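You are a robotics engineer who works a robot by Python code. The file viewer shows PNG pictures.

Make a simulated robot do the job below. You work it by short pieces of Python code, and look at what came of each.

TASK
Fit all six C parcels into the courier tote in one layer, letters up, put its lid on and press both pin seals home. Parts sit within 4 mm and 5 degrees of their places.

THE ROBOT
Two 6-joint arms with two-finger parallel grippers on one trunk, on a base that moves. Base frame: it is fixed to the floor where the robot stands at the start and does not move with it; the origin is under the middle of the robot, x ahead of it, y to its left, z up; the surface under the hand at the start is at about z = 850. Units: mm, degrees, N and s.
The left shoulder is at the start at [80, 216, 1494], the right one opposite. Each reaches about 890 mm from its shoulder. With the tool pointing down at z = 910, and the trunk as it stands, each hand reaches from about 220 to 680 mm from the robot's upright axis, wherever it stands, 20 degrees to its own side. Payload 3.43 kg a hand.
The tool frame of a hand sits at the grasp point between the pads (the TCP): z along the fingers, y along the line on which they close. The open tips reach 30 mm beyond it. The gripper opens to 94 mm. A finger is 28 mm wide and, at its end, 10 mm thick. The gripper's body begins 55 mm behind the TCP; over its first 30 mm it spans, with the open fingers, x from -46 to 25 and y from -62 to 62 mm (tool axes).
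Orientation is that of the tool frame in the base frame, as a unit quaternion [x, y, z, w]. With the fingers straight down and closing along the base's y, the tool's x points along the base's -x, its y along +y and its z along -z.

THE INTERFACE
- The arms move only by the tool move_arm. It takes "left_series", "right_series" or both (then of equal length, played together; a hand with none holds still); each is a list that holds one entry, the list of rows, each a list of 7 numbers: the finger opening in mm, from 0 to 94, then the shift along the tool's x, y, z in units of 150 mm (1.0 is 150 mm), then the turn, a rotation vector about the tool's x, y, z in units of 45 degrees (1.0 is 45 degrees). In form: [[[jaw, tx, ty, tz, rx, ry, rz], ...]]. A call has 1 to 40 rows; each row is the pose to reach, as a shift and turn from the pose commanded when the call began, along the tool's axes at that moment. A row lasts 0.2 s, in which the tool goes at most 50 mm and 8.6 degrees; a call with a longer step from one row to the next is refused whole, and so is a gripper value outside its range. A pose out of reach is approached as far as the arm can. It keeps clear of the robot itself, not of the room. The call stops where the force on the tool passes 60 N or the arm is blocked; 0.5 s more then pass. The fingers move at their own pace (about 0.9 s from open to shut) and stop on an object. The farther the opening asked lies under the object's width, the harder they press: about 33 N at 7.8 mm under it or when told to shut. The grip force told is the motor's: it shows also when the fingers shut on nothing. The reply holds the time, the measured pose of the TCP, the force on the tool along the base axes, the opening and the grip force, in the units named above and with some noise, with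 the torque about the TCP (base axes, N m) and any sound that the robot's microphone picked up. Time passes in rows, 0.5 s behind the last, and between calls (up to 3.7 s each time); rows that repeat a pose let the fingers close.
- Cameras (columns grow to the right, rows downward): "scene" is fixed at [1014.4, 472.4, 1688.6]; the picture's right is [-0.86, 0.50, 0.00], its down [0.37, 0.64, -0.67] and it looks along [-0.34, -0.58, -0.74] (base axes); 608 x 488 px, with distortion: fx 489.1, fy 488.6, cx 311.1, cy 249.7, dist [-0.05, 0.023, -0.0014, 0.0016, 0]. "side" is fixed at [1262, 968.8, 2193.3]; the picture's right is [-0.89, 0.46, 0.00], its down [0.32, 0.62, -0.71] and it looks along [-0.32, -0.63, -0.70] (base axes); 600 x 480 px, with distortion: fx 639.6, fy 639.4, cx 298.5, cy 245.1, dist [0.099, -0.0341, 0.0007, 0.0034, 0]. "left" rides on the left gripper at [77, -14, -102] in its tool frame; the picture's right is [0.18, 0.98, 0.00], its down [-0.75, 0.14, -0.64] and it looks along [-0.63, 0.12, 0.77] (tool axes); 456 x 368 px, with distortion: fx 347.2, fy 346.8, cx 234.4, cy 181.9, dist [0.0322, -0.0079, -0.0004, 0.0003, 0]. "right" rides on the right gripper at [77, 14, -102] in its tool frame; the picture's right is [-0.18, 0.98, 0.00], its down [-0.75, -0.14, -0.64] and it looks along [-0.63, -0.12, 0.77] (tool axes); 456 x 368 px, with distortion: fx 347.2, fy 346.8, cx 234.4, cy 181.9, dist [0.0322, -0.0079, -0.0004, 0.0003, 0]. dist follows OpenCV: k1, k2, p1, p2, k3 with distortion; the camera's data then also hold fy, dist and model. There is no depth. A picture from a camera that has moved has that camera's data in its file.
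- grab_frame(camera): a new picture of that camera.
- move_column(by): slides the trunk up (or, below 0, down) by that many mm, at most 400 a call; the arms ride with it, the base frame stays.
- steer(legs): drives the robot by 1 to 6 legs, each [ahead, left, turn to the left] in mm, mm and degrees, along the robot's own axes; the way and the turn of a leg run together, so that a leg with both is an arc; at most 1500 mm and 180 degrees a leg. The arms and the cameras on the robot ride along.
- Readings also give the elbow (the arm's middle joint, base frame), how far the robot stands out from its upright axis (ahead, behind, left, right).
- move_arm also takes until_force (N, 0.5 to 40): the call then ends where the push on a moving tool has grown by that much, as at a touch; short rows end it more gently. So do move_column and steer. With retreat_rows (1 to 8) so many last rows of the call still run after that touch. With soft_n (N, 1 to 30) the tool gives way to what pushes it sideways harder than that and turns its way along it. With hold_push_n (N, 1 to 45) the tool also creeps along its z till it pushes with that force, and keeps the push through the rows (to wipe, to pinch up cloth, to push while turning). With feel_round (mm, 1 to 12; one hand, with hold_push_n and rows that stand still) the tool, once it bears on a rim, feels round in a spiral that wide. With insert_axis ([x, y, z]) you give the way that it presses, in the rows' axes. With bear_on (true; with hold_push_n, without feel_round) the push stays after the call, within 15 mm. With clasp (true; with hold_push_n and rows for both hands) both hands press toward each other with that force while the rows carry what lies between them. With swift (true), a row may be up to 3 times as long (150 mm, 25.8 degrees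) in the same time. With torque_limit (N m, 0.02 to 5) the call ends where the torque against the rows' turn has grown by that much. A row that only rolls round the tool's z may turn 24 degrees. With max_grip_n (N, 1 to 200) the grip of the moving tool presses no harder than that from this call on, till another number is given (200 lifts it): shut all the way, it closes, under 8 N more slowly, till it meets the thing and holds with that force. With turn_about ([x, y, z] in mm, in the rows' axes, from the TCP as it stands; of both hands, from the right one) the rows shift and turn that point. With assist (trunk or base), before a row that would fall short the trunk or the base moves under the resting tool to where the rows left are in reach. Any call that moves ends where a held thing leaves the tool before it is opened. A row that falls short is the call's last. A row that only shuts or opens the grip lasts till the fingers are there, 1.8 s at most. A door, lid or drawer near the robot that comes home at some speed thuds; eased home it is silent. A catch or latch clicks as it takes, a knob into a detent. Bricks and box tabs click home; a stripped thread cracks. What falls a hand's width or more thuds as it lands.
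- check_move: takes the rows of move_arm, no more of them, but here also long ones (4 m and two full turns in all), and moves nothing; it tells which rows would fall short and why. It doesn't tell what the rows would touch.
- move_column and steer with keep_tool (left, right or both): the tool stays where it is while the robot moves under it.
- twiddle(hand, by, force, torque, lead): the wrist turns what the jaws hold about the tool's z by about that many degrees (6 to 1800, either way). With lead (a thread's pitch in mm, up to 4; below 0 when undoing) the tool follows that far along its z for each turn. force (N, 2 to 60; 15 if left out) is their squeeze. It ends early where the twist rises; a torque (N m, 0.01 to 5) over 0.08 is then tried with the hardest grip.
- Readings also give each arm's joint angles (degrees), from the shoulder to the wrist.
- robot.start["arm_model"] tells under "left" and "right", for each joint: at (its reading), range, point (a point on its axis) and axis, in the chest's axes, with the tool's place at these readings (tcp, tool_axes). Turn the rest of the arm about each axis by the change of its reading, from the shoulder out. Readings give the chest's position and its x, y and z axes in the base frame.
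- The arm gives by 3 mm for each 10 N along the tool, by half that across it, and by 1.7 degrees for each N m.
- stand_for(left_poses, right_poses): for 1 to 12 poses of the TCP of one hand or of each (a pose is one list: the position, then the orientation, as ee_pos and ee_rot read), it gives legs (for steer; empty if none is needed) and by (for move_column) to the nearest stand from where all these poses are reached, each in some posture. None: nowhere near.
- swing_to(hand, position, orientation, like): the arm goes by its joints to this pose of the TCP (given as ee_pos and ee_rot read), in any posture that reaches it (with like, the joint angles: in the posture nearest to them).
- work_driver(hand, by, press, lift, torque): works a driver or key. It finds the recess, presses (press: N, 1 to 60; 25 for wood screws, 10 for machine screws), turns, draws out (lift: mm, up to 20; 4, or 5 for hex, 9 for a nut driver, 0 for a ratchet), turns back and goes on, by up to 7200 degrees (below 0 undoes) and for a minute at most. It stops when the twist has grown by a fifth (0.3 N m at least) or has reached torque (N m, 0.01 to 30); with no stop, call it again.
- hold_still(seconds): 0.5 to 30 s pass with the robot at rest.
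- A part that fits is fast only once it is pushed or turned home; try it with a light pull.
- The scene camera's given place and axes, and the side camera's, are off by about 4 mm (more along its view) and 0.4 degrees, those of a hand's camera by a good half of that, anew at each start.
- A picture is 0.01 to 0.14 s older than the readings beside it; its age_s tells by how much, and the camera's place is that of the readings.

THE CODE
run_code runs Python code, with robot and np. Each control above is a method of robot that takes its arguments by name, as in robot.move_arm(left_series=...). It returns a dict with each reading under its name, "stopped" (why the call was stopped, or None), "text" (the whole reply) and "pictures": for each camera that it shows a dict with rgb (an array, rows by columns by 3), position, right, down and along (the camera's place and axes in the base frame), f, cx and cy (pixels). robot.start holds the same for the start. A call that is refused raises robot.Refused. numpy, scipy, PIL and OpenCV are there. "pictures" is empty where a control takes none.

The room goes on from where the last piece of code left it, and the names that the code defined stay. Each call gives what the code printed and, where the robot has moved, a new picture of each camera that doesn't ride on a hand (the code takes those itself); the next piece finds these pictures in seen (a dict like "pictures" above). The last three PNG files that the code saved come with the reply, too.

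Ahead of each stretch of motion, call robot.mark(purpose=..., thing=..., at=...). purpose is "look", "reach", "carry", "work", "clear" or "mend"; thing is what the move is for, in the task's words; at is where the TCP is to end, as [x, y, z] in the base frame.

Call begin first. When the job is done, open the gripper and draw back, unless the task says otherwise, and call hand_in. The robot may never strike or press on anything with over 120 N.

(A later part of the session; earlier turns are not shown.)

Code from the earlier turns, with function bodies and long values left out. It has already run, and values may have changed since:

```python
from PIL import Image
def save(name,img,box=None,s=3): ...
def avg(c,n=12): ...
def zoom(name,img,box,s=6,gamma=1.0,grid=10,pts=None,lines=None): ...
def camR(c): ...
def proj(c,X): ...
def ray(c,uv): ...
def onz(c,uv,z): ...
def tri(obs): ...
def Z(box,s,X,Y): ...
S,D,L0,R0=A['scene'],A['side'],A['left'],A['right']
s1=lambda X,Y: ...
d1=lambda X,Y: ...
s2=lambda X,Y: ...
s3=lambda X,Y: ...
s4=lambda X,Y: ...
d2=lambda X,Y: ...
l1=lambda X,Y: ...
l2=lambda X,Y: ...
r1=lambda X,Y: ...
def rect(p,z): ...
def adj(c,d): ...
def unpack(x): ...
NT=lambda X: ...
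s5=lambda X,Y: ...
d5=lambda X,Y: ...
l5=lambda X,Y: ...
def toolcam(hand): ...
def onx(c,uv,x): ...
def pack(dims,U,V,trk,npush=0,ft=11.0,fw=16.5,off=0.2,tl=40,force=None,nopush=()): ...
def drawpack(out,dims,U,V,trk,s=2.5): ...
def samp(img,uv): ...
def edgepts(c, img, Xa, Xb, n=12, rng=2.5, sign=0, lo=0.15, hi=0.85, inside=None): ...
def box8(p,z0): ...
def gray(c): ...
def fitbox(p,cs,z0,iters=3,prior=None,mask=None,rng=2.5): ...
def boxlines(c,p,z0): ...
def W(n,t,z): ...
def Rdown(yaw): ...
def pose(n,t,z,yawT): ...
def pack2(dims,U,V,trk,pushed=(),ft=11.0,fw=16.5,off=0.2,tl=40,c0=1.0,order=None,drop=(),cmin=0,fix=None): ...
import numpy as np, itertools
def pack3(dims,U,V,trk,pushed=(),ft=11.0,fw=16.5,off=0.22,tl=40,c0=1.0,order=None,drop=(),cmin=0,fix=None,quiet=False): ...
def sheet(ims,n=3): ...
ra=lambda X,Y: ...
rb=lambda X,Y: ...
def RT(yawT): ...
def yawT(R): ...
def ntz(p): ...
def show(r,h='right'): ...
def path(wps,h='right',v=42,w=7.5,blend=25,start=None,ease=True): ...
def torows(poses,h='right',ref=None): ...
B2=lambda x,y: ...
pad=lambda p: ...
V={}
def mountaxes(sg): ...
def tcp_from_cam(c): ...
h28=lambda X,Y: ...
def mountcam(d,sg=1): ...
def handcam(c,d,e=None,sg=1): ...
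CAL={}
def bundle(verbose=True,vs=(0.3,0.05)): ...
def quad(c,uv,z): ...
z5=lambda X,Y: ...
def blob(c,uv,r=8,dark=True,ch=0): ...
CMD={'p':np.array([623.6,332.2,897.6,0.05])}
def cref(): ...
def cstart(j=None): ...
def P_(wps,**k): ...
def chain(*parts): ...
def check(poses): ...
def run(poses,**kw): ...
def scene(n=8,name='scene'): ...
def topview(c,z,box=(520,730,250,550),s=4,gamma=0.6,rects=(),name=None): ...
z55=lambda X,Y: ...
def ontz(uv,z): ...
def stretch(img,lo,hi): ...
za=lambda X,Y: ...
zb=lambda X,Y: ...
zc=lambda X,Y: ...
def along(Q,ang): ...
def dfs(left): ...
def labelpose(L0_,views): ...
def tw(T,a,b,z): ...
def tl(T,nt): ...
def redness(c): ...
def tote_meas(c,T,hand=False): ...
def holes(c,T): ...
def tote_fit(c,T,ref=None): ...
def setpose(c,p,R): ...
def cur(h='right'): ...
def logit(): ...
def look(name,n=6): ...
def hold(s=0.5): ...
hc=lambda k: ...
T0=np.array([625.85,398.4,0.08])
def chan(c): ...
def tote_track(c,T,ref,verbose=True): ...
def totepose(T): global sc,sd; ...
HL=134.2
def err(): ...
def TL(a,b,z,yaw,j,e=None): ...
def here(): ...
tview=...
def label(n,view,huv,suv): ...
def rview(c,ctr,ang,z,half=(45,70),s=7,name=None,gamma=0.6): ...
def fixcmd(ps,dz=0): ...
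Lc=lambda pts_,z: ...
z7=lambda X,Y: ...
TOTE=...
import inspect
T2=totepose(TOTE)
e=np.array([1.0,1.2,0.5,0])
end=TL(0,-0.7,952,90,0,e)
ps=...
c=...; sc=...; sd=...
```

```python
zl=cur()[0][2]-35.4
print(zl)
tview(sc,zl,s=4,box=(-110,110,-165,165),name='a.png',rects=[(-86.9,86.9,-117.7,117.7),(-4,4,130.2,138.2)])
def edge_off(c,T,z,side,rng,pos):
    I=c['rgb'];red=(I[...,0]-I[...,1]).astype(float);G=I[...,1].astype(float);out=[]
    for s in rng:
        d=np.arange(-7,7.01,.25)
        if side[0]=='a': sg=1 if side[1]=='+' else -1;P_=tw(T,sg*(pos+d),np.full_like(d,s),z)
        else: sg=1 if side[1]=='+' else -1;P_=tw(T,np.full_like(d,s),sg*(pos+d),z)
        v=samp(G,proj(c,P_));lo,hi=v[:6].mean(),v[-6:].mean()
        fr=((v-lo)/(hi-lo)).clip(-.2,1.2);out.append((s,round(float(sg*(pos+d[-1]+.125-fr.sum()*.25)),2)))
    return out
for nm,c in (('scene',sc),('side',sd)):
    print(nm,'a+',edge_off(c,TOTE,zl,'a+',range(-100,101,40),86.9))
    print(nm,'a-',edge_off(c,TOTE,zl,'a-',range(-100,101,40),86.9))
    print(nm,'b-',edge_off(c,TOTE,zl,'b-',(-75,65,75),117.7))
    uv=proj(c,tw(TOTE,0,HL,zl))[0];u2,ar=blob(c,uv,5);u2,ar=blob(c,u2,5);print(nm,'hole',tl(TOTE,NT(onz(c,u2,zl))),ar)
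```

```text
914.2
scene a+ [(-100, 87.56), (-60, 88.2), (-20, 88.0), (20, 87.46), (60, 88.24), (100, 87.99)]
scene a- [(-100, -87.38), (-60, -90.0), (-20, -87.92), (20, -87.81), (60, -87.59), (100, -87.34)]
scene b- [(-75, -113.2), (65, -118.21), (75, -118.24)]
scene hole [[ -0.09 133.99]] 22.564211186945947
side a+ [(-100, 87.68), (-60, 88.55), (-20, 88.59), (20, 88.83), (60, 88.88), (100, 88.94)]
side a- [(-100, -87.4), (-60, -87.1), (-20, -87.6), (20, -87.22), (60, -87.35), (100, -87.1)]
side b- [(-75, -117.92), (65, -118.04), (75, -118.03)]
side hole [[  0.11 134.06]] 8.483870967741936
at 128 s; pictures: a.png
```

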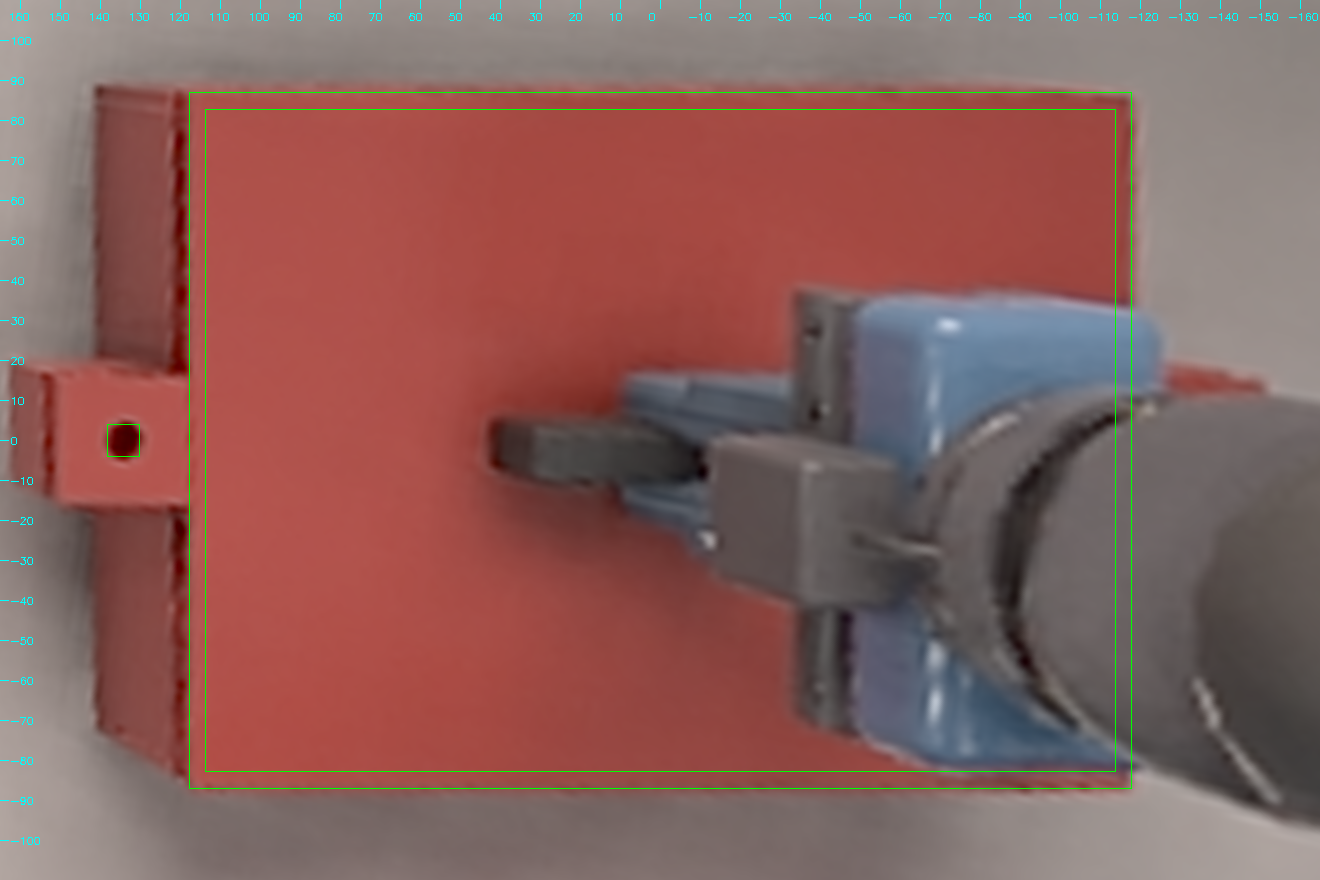

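```python
e=err();p0=CMD['p'].copy()
ps=np.array([[p0[0],p0[1]+0.3,p0[2]-d,p0[3],0] for d in (3,5.5,7.5,9.5,11.5,13)])
robot.mark(purpose='carry',thing='tote lid',at=list(map(float,W(*TL(0,-1,941,90,0)[:3]))))
r=run(ps,until_force=8)
print(r['text']);print(here())
sc=scene();sd=scene(8,'side')
zoom('a.png',sc['rgb'],(280,380,420,455),8,0.6,grid=20)
zoom('b.png',sd['rgb'],(285,345,380,400),11,0.6,grid=20)
```

```text
t 129.9 stop stopped in row 6 (right hand): the force on the tool changed by as much as was asked; the commanded pose now lies on the row's line, as far along as the tool got | ntz [627.82 396.45 942.  ] yaw 91.73 tilt [-0.16 -0.04] gap 13.3 grip 32.7 F [ 0.54  0.02 -2.1 ] T [0.01, 0.03, 0.03] 
   q [-30.1, -2.2, 0.0, 101.9, 0.1, -99.9, -22.5] chest [361.2, 50.9, 1494.7]
   ["right joints allow a turn about the tool's z of: [190.0, -150.0]", "stopped in row 6 (right hand): the force on the tool changed by as much as was asked; the commanded pose now lies on the row's line, as far along as the tool got"]
t: 129.9
left_ee_pos: [694.5, 608.8, 1030.3]
left_ee_rot: [-0.381, 0.924, -0.001, 0.001]
left_wrist_force: [0.2, 0.6, 0.2]
left_torque: [-0.01, -0.03, 0.01]
left_finger_gap: 94.0
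left_finger_force: 0.0
left_joint angles: [31.3, 17.2, 0.0, 93.4, 0.2, -110.6, -1.4]
left_elbow: [477.4, 381.2, 1158.8]
right_ee_pos: [734.6, 108.1, 942.0]
right_ee_rot: [-0.558, 0.83, 0.001, -0.001]
right_wrist_force: [0.5, -0.2, -2.1]
right_torque: [0.01, 0.03, 0.03]
right_finger_gap: 13.3
right_finger_force: 32.7
right_joint angles: [-30.1, -2.2, 0.0, 101.9, 0.1, -99.9, -22.5]
right_elbow: [509.6, -120.4, 1129.2]
right joints allow a turn about the tool's z of: [190.0, -150.0]
trunk travel left (down, up): [-825.0, 15.0]
robot x, y, heading: [360.7, 50.8, 15.4]
stands out: [519.0, 381.0, 512.0, 331.0]
chest position: [361.2, 50.9, 1494.7]
chest axes: [[0.9653, 0.2612, -0.0001], [-0.2612, 0.9653, 0.0], [0.0001, 0.0, 1.0]]
stopped in row 6 (right hand): the force on the tool changed by as much as was asked; the commanded pose now lies on the row's line, as far along as the tool got
[ -0.79   0.1  942.    90.08]
at 130 s; pictures: scene, side, a.png, b.png
```

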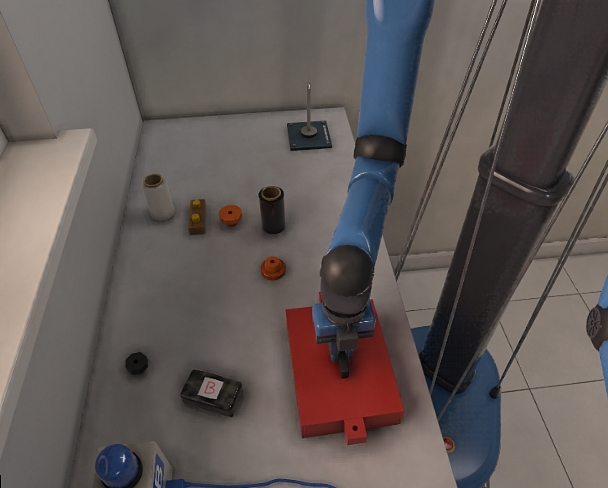

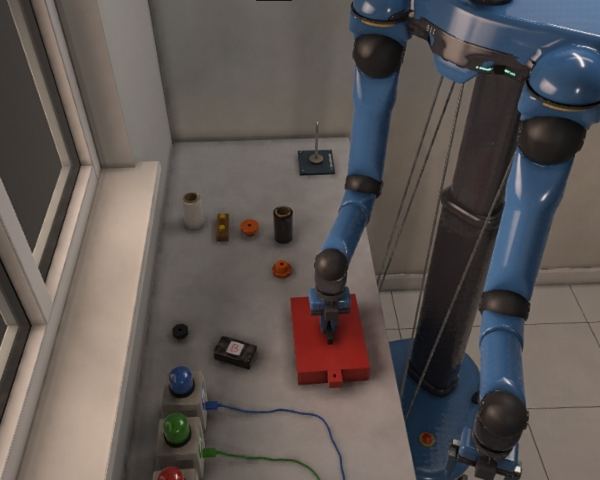

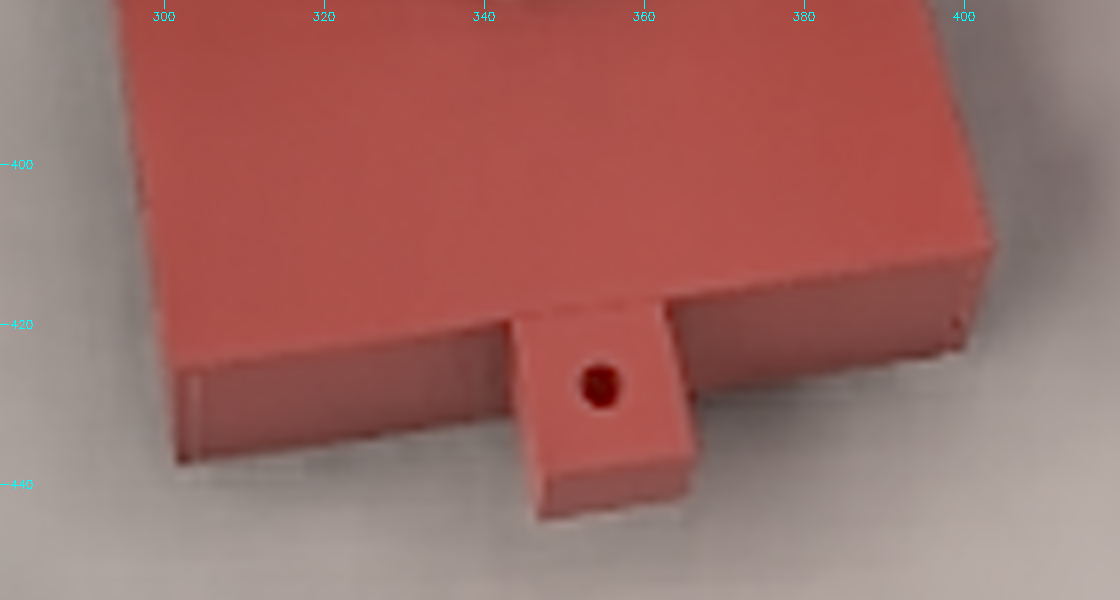

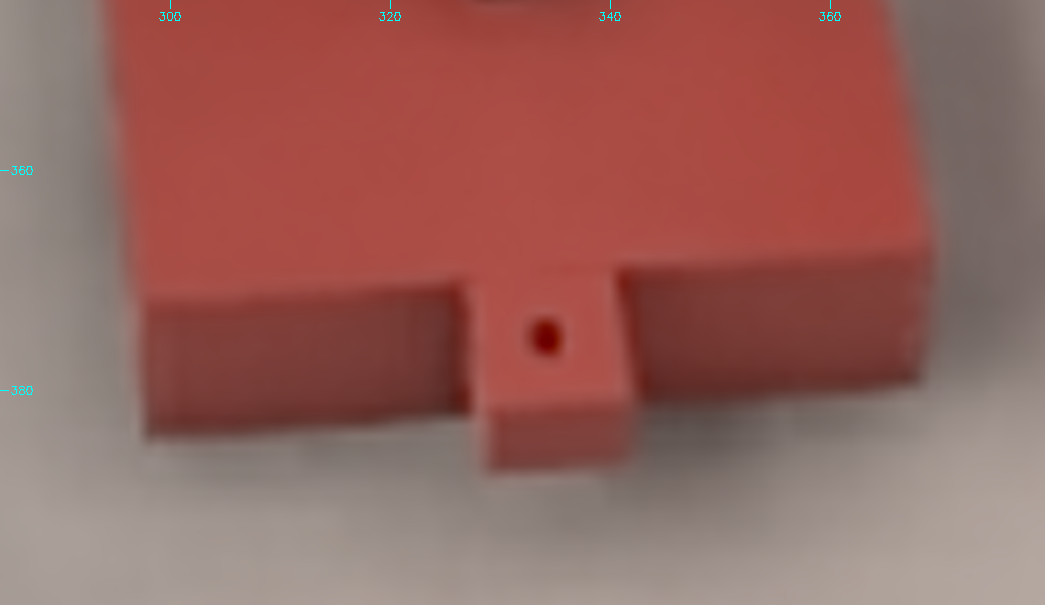

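```python
zl=cur()[0][2]-35.4
for nm,c in (('scene',sc),('side',sd)):
    print(nm,'a+',edge_off(c,TOTE,zl,'a+',range(-100,101,40),86.9))
    print(nm,'a-',edge_off(c,TOTE,zl,'a-',range(-100,101,40),86.9))
    print(nm,'b-',edge_off(c,TOTE,zl,'b-',(75,70,65),117.7))
    uv=proj(c,tw(TOTE,0,HL,zl))[0];u2,ar=blob(c,uv,5);u2,ar=blob(c,u2,5);print(nm,'hole',tl(TOTE,NT(onz(c,u2,zl))),ar)
    print(nm,'tote foot',edge_off(c,TOTE,851.7,'b+',(-75,-60,-45,45,60,75),117.7))
S0=adj(S,CAL['d'][0]);print('start foot',edge_off(S0,T0,851.7,'b+',(-75,-60,-45,45,60,75),117.7))
sc=scene(24)
tview(sc,zl,s=20,box=(-25,25,110,165),name='a.png',rects=[(-4.5,4.5,129.7,138.7)],gamma=0.45)
```

```text
scene a+ [(-100, 87.52), (-60, 88.6), (-20, 88.38), (20, 88.15), (60, 88.72), (100, 88.49)]
scene a- [(-100, -85.67), (-60, -86.48), (-20, -86.49), (20, -86.48), (60, -86.61), (100, -86.55)]
scene b- [(75, -117.3), (70, -117.05), (65, -117.01)]
scene hole [[  0.95 134.51]] 20.695040710584752
scene tote foot [(-75, 118.18), (-60, 119.4), (-45, 121.4), (45, 119.0), (60, 118.93), (75, 118.83)]
side a+ [(-100, 87.33), (-60, 88.3), (-20, 88.56), (20, 88.45), (60, 89.41), (100, 88.86)]
side a- [(-100, -86.1), (-60, -86.49), (-20, -86.8), (20, -86.73), (60, -86.01), (100, -86.25)]
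side b- [(75, -116.44), (70, -116.37), (65, -116.45)]
side hole [[  1.27 134.22]] 8.448607858443925
side tote foot [(-75, 118.66), (-60, 118.38), (-45, 118.96), (45, 118.25), (60, 118.38), (75, 118.23)]
start foot [(-75, 118.86), (-60, 119.09), (-45, 119.72), (45, 119.27), (60, 118.97), (75, 119.12)]
at 130 s; pictures: a.png
```

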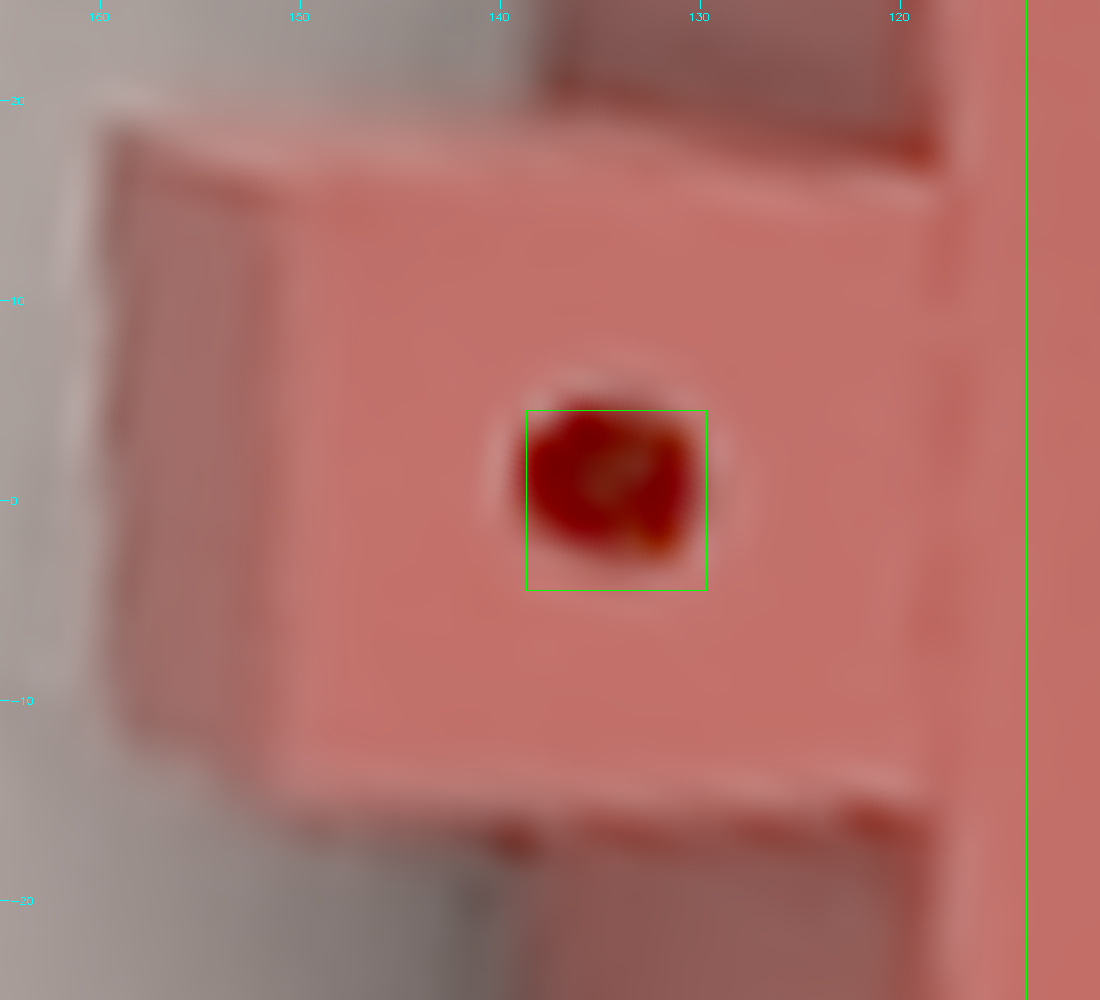

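```python
c=look('lids');print(ntz(c['camtcp'][0]),ntz(V['lidh']['camtcp'][0]))
a=V['lidh']['rgb'];b=c['rgb']
Image.fromarray(np.clip(255*(np.clip(b,0,255)/255)**0.7,0,255).astype(np.uint8)).resize((1140,920),Image.BICUBIC).save('c.png')
mc=mountcam(CAL['d'][3])
def lidedges(img):
    G=img[...,1].astype(float)-img[...,0];out=[]
    for y,x0,x1 in [(100,0,40),(160,30,80),(230,80,118),(30,430,455),(100,415,450),(190,400,435)]:
        v=G[y-1:y+2,x0:x1].mean(0);g=np.abs(np.diff(v));k=g.argmax();lo,hi=max(k-2,0),k+3;x=x0+.5+(g[lo:hi]*np.arange(len(g))[lo:hi]).sum()/g[lo:hi].sum()
        out.append(np.round(np.ravel(onz(mc,np.array([x,y]),35.4))[:2],2).tolist())
    return out
for k in ('lidg2','lidh','lids'): print(k,lidedges(V[k]['rgb']))
zoom('a.png',sc['rgb'],(280,300,420,450),7,0.6,grid=20)
```

```text
ee-cam [-0.98  0.45 -0.8 ] [-0.04 -0.02 -0.13]
[628.29 395.48 941.2 ] [628.49 396.01 950.44]
lidg2 [[23.08, -88.06], [-8.84, -87.99], [-59.58, -88.2], [19.25, 87.1], [-9.29, 87.08], [-60.79, 87.15]]
lidh [[23.08, -88.05], [-8.84, -87.98], [-59.59, -88.16], [19.26, 87.03], [-9.27, 87.0], [-60.77, 87.06]]
lids [[23.07, -88.02], [-8.84, -87.98], [-59.65, -87.86], [19.25, 87.07], [-9.28, 87.04], [-60.79, 87.17]]
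at 130 s; pictures: c.png, a.png
```

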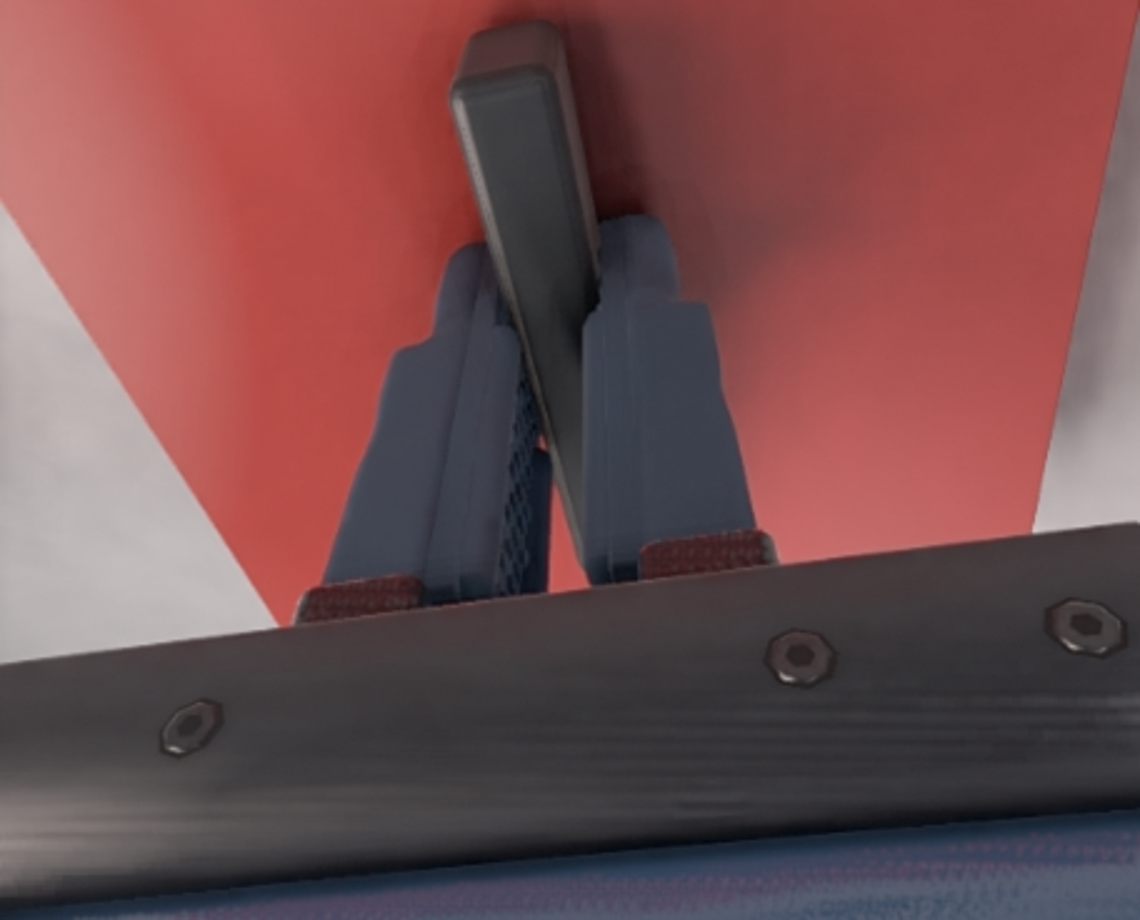

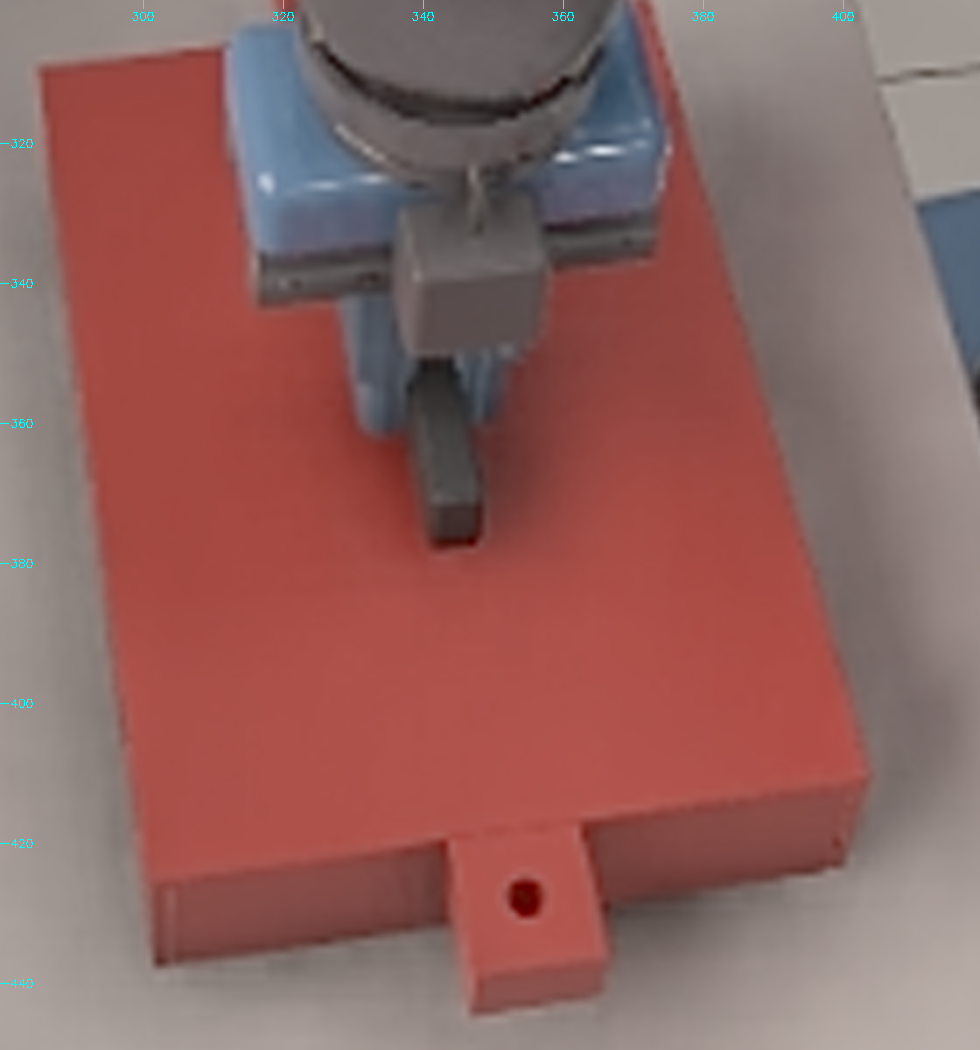

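```python
fixcmd(ps,0.5);p0=CMD['p'].copy();print(p0)
q=np.array([p0[0]-0.7,p0[1]-0.2,p0[2],p0[3]])
ps1=np.array([[*q[:2],q[2]-0.5,q[3],0],[*q[:2],q[2]-2.5,q[3],0],[*q[:2],q[2]-4,q[3],0],[*q[:2],q[2]-4.2,q[3],0]])
robot.mark(purpose='work',thing='tote lid',at=list(map(float,W(*TL(0,-1,940.5,90,0)[:3]))))
r=run(ps1);print(here())
sc=scene();sd=scene(8,'side');zl=906.0
for nm,c in (('scene',sc),('side',sd)):
    print(nm,'a+',edge_off(c,TOTE,zl,'a+',range(-100,101,40),86.9))
    print(nm,'a-',edge_off(c,TOTE,zl,'a-',range(-100,101,40),86.9))
    print(nm,'b-',edge_off(c,TOTE,zl,'b-',(75,70,65),117.7))
    uv=proj(c,tw(TOTE,0,HL,zl))[0];u2,ar=blob(c,uv,5);u2,ar=blob(c,u2,5);print(nm,'hole',tl(TOTE,NT(onz(c,u2,zl))),ar)
zoom('a.png',sc['rgb'],(175,185,225,245),16,0.7,grid=10)
```

```text
[627.63 394.77 942.5   91.65]
t 130.7 stop None | ntz [627.27 394.46 942.3 ] yaw 91.73 tilt [-0.06 -0.1 ] gap 13.3 grip 33.0 F [ 1.81 -3.35  8.6 ] T [-0.14, 0.08, 0.03] 
   q [-30.3, -2.1, 0.0, 101.8, 0.0, -99.7, -22.3] chest [361.6, 51.3, 1492.5]
   ["right joints allow a turn about the tool's z of: [190.0, -150.0]"]
   err [ 0.34 -0.12  4.  ] 0.08
[ -1.39  -1.88 942.3   90.08]
scene a+ [(-100, 87.26), (-60, 88.31), (-20, 87.74), (20, 87.55), (60, 87.9), (100, 87.98)]
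scene a- [(-100, -86.96), (-60, -88.53), (-20, -87.21), (20, -87.04), (60, -87.39), (100, -87.48)]
scene b- [(75, -117.56), (70, -117.49), (65, -117.46)]
scene hole [[  0.18 134.17]] 21.478220140515223
side a+ [(-100, 86.83), (-60, 87.96), (-20, 88.48), (20, 87.9), (60, 88.25), (100, 87.97)]
side a- [(-100, -87.11), (-60, -86.95), (-20, -87.49), (20, -86.83), (60, -87.14), (100, -86.95)]
side b- [(75, -116.83), (70, -116.94), (65, -116.87)]
side hole [[ -0.17 134.04]] 8.459696727853153
at 131 s; pictures: scene, side, a.png
```

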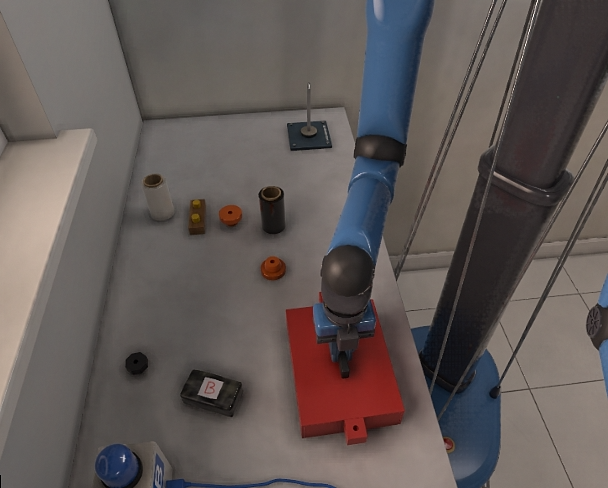

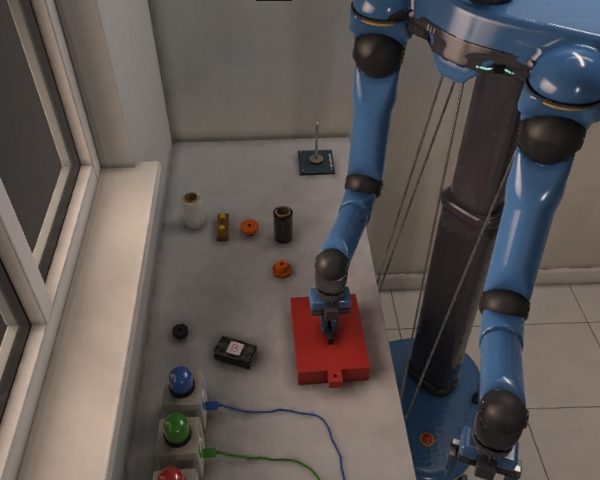

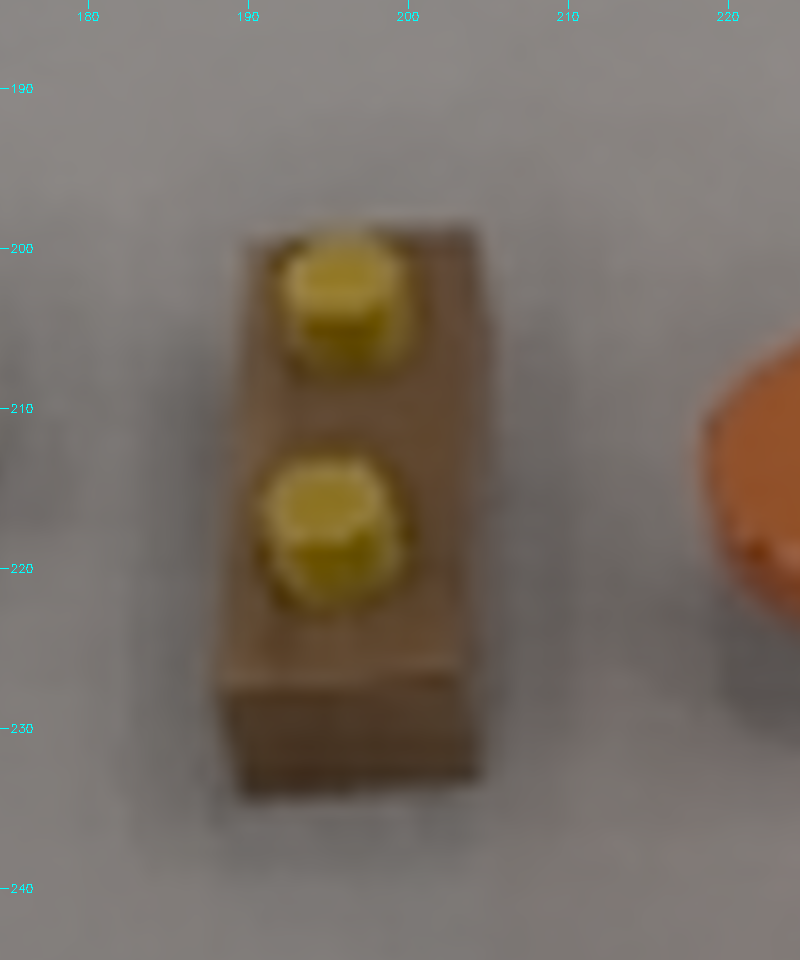

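```python
p0=CMD['p'].copy()
psA=np.array([[*p0,36],[*p0[:2],p0[2]+2,p0[3],36]])
ps=chain(('r',psA),('p',[(p0[0],p0[1],985,p0[3],36),(820,170,1000,35,36),(909.5,-27.2,975,0,36),(909.5,-27.2,935,0,36)],dict(blend=[22,90,25],v=42)))
print(np.round(ps,1))
if check(ps):
    robot.mark(purpose='reach',thing='pin seal',at=list(map(float,W(909.5,-27.2,935))))
    r=run(ps)
    sc=scene();sd=scene(8,'side');c=look('pinA')
    zoom('a.png',c['rgb'],(0,0,456,280),2.8,0.7,grid=20)
    zoom('b.png',sc['rgb'],(270,280,420,455),6,0.6,grid=20)
```

```text
[[626.9 394.6 938.3  91.6  36. ]
 [626.9 394.6 940.3  91.6  36. ]
 [626.9 394.6 962.6  91.6  36. ]
 [643.3 375.5 986.3  86.8  36. ]
 [668.  346.8 988.2  79.6  36. ]
 [692.6 318.2 990.1  72.4  36. ]
 [717.2 289.5 992.   65.2  36. ]
 [741.9 260.9 993.9  57.9  36. ]
 [766.4 232.1 995.8  50.7  36. ]
 [790.3 201.9 996.8  43.5  36. ]
 [812.9 169.3 996.3  36.2  36. ]
 [833.6 134.6 994.4  29.2  36. ]
 [852.1  98.8 990.9  22.4  36. ]
 [868.9  62.3 986.3  15.9  36. ]
 [885.5  25.6 981.7   9.4  36. ]
 [902.1 -10.9 976.5   2.9  36. ]
 [909.5 -27.2 949.2   0.   36. ]
 [909.5 -27.2 935.    0.   36. ]]
18 every row is in reach
t 135.6 stop None | ntz [909.07 -25.48 933.2 ] yaw -0.11 tilt [-0.18  0.31] gap 36.1 grip 0.0 F [-0.08  0.18  0.2 ] T [-0.02, 0.02, 0.0] 
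   q [53.4, 9.6, 0.0, 86.3, 0.2, -96.2, -14.3] chest [360.6, 51.3, 1492.7]
   ["right joints allow a turn about the tool's z of: [180.0, -150.0]"]
   err [-0.43  1.72 -1.8 ] -0.11
   ee-cam [0.19 1.81 0.45] [-0.   -0.03  0.02]
at 136 s; pictures: scene, side, a.png, b.png
```

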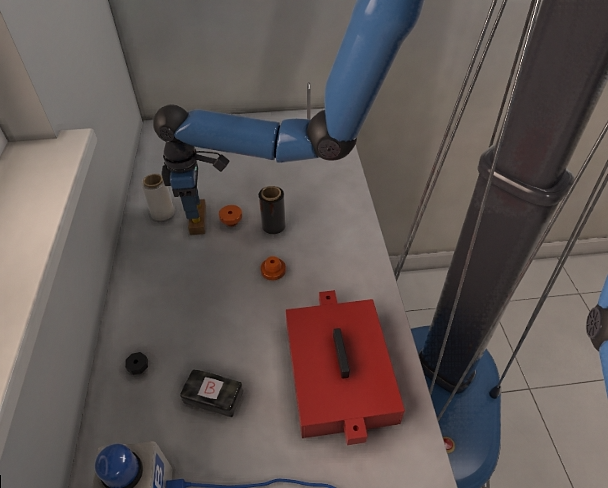

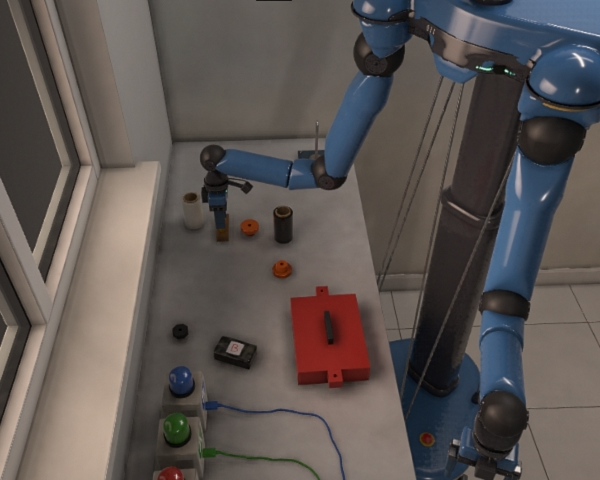

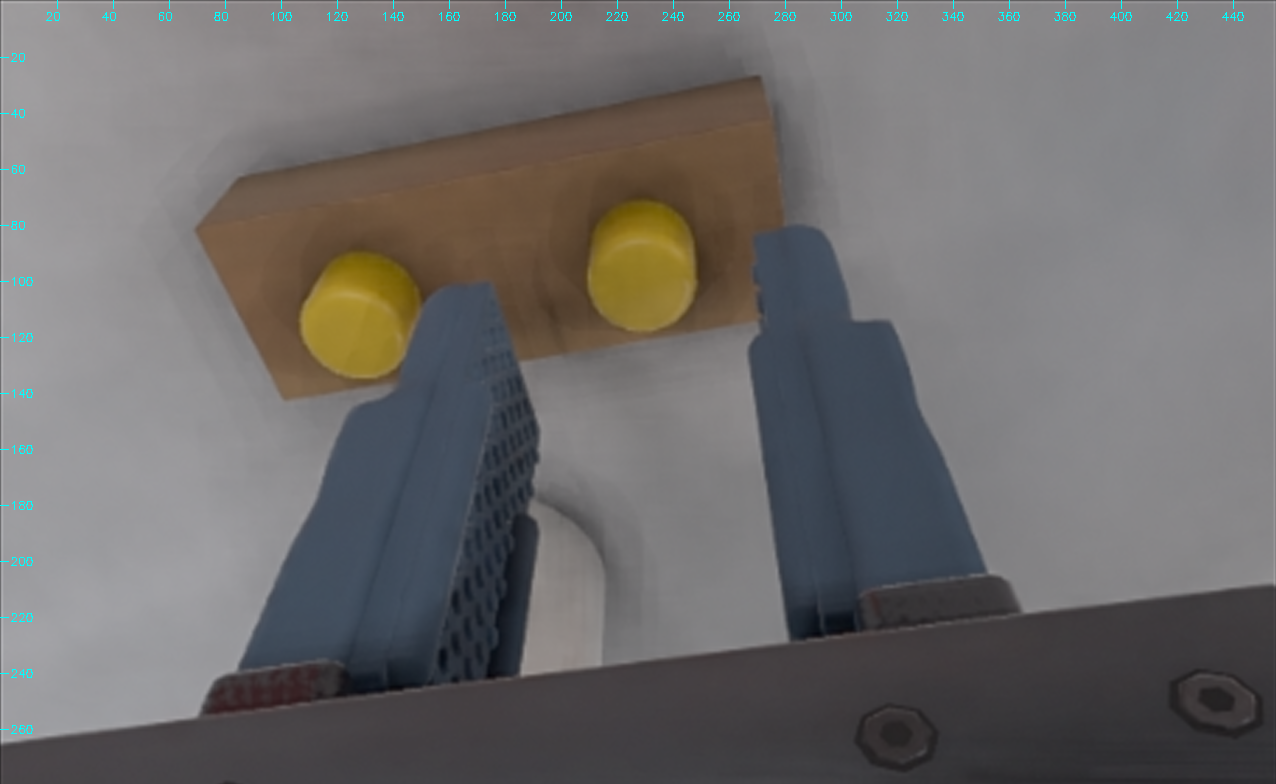

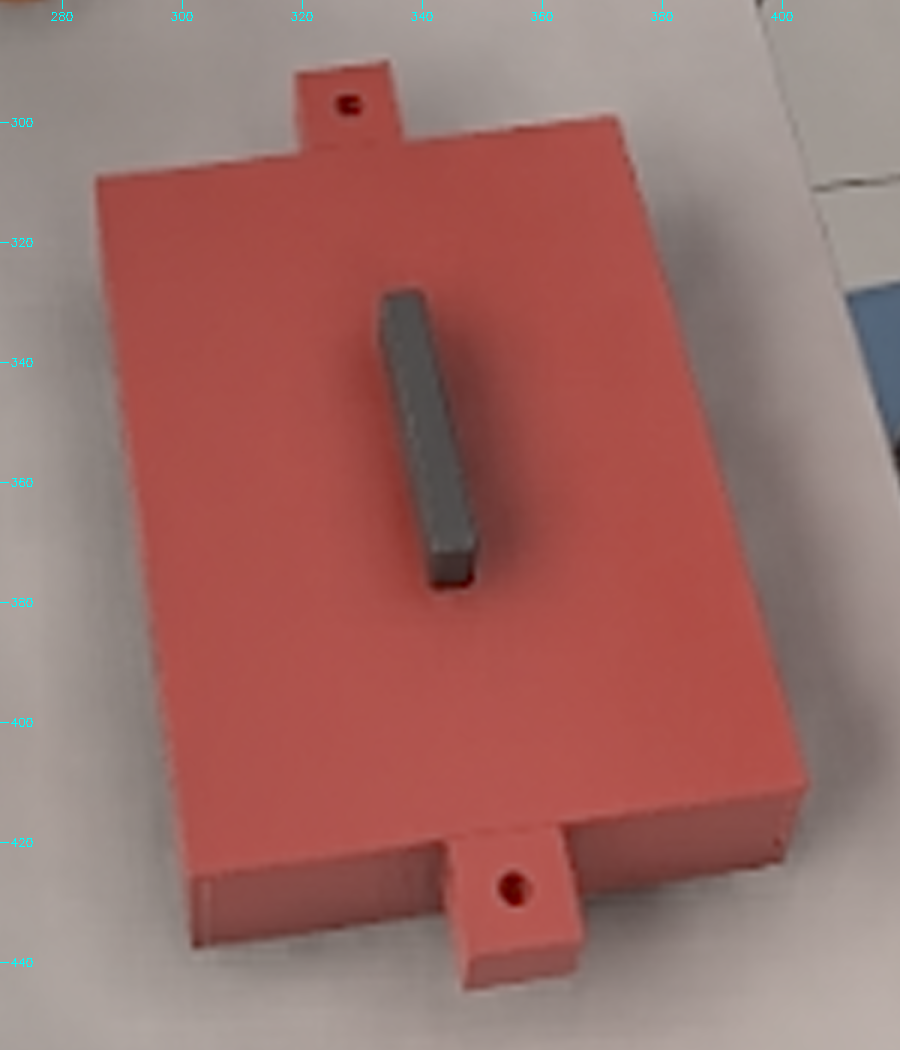

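```python
c=hc('pinA');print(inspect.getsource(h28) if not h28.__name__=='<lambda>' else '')
f=lambda X,Y,z:ntz(np.ravel(onz(c,h28(X,Y),z))).round(1)
print('foot',f(239,177,851.7),f(761,76,851.7))
for z in (869,872,875): print(z,'top',f(196,230,z),f(771,118,z),f(285,400,z))
from scipy.optimize import least_squares
from scipy.spatial import ConvexHull
def ycontour(c,uv,R=34):
    I=c['rgb'].astype(np.float32);Y=(I[...,1]-I[...,2])/(I[...,1]+I[...,2]+1);pts=[]
    for th in np.arange(0,360,6):
        rr=np.arange(4,R,.25);P_=uv+rr[:,None]*[np.cos(np.radians(th)),np.sin(np.radians(th))]
        v=samp(Y,P_);g=-(v[4:]-v[:-4]);k=g.argmax();pts.append([*P_[k+2],g[k]])
    return np.array(pts)
def cylsil(c,n,t,r,z0,z1):
    th=np.radians(np.arange(0,360,4));P_=np.array([W(n+r*np.cos(a),t+r*np.sin(a),z) for z in (z0,z1) for a in th]);uv=proj(c,P_);return ConvexHull(uv)
def sd_(h,pts): return (pts@h.equations[:,:2].T+h.equations[:,2]).max(1)
pts=ycontour(c,h28(642,266))
for z0 in (871,873,875):
    s=least_squares(lambda x:sd_(cylsil(c,x[0],x[1],x[2],z0,x[3]),pts[:,:2]),[909,-27,9,886],loss='soft_l1',f_scale=.3,diff_step=1e-4);print(z0,s.x.round(2),np.abs(s.fun).mean())
pts1=ycontour(c,h28(360,315))
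for z0 in (871,873,875):
    s=least_squares(lambda x:sd_(cylsil(c,x[0],x[1],x[2],z0,x[3]),pts1[:,:2]),[909,-77,9,886],loss='cauchy',f_scale=.3,diff_step=1e-4);print(z0,s.x.round(2),np.abs(s.fun).mean())
zoom('a.png',c['rgb'],(190,50,290,135),12,0.8,grid=10)
for nm,cc in (('scene',sc),('side',sd)):
    for sg in (-1,1):
        uv=proj(cc,tw(TOTE,0,sg*HL,906))[0];u2,ar=blob(cc,uv,5);u2,ar=blob(cc,u2,5);print(nm,sg,'hole',tl(TOTE,NT(onz(cc,u2,906))),ar)
```

```text
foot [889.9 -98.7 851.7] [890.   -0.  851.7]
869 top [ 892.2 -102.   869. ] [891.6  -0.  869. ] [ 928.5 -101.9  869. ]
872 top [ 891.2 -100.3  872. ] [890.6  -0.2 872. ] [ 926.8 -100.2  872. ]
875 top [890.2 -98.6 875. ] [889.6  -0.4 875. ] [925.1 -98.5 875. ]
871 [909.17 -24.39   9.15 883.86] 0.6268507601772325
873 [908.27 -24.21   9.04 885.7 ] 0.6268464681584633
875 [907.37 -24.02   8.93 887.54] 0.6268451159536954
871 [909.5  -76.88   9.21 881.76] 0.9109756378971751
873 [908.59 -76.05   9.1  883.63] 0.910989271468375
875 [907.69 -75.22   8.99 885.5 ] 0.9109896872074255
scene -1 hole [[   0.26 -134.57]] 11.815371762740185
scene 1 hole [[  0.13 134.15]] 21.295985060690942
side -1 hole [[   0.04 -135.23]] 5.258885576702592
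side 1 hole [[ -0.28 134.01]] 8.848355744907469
at 136 s; pictures: a.png
```

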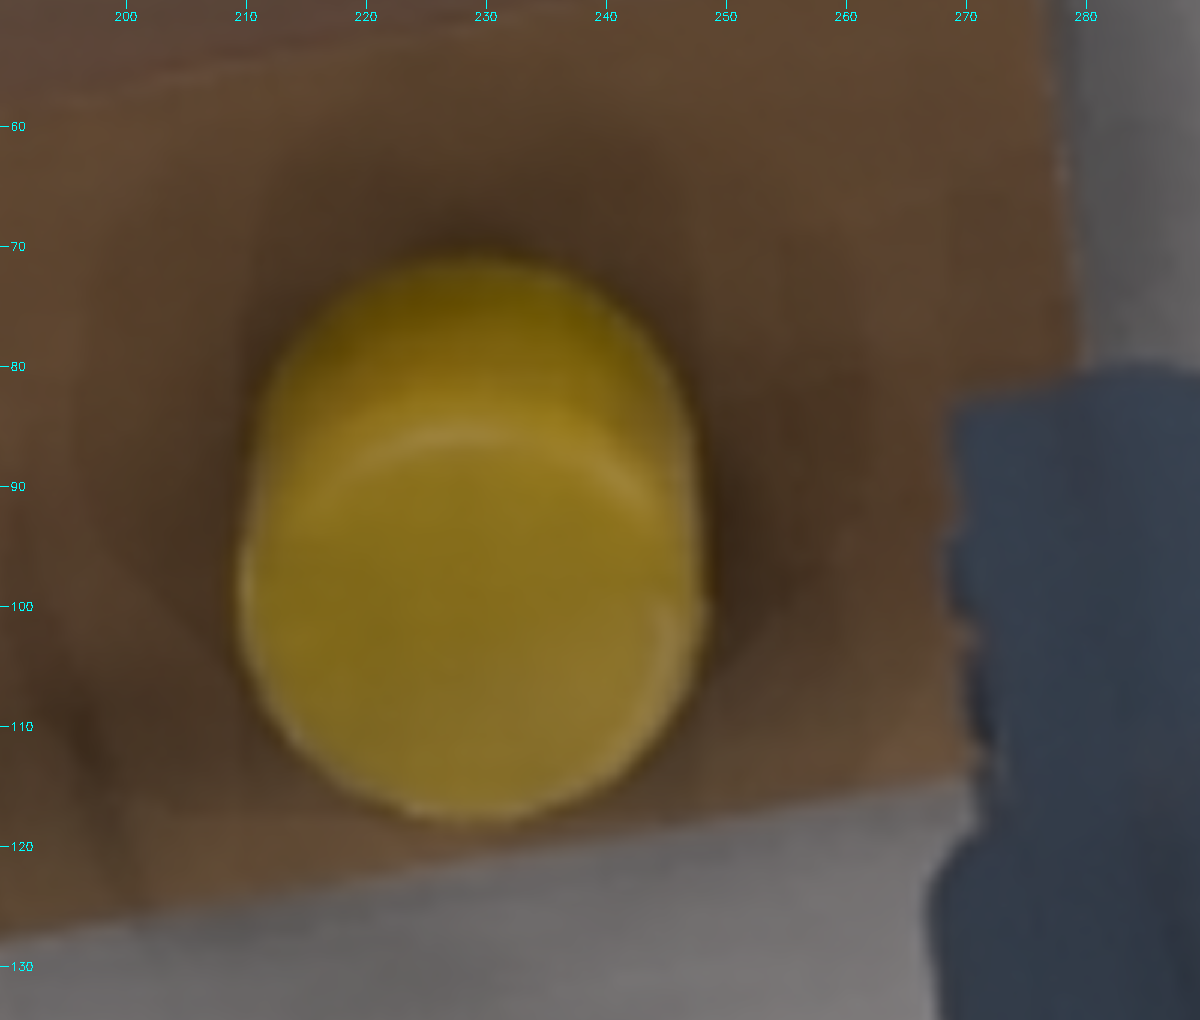

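```python
p0=CMD['p'].copy();g=p0+[-0.6,1.2,-27.5,0]
ps=np.array([[*g[:2],p0[2]-9,0,33],[*g[:2],p0[2]-21,0,31],[*g[:2],g[2],0,30]])
robot.mark(purpose='reach',thing='pin seal',at=list(map(float,W(*g[:3]))))
r=run(ps);look('pinA2');c=hc('pinA2')
zoom('a.png',c['rgb'],(0,0,456,280),2.8,0.7,grid=20)
```

```text
t 137.2 stop None | ntz [908.88 -24.8  905.8 ] yaw -0.11 tilt [-0.16  0.2 ] gap 34.3 grip 0.1 F [0.6  0.38 0.1 ] T [-0.01, 0.0, -0.02] 
   q [53.2, 9.7, 0.0, 81.3, 0.2, -91.3, -14.1] chest [360.6, 50.9, 1492.7]
   ["right joints allow a turn about the tool's z of: [180.0, -150.0]"]
   err [-0.02  1.2  -1.7 ] -0.11
   ee-cam [1.22 0.43 0.44] [0.06 0.   0.08]
at 137 s; pictures: scene, side, a.png
```

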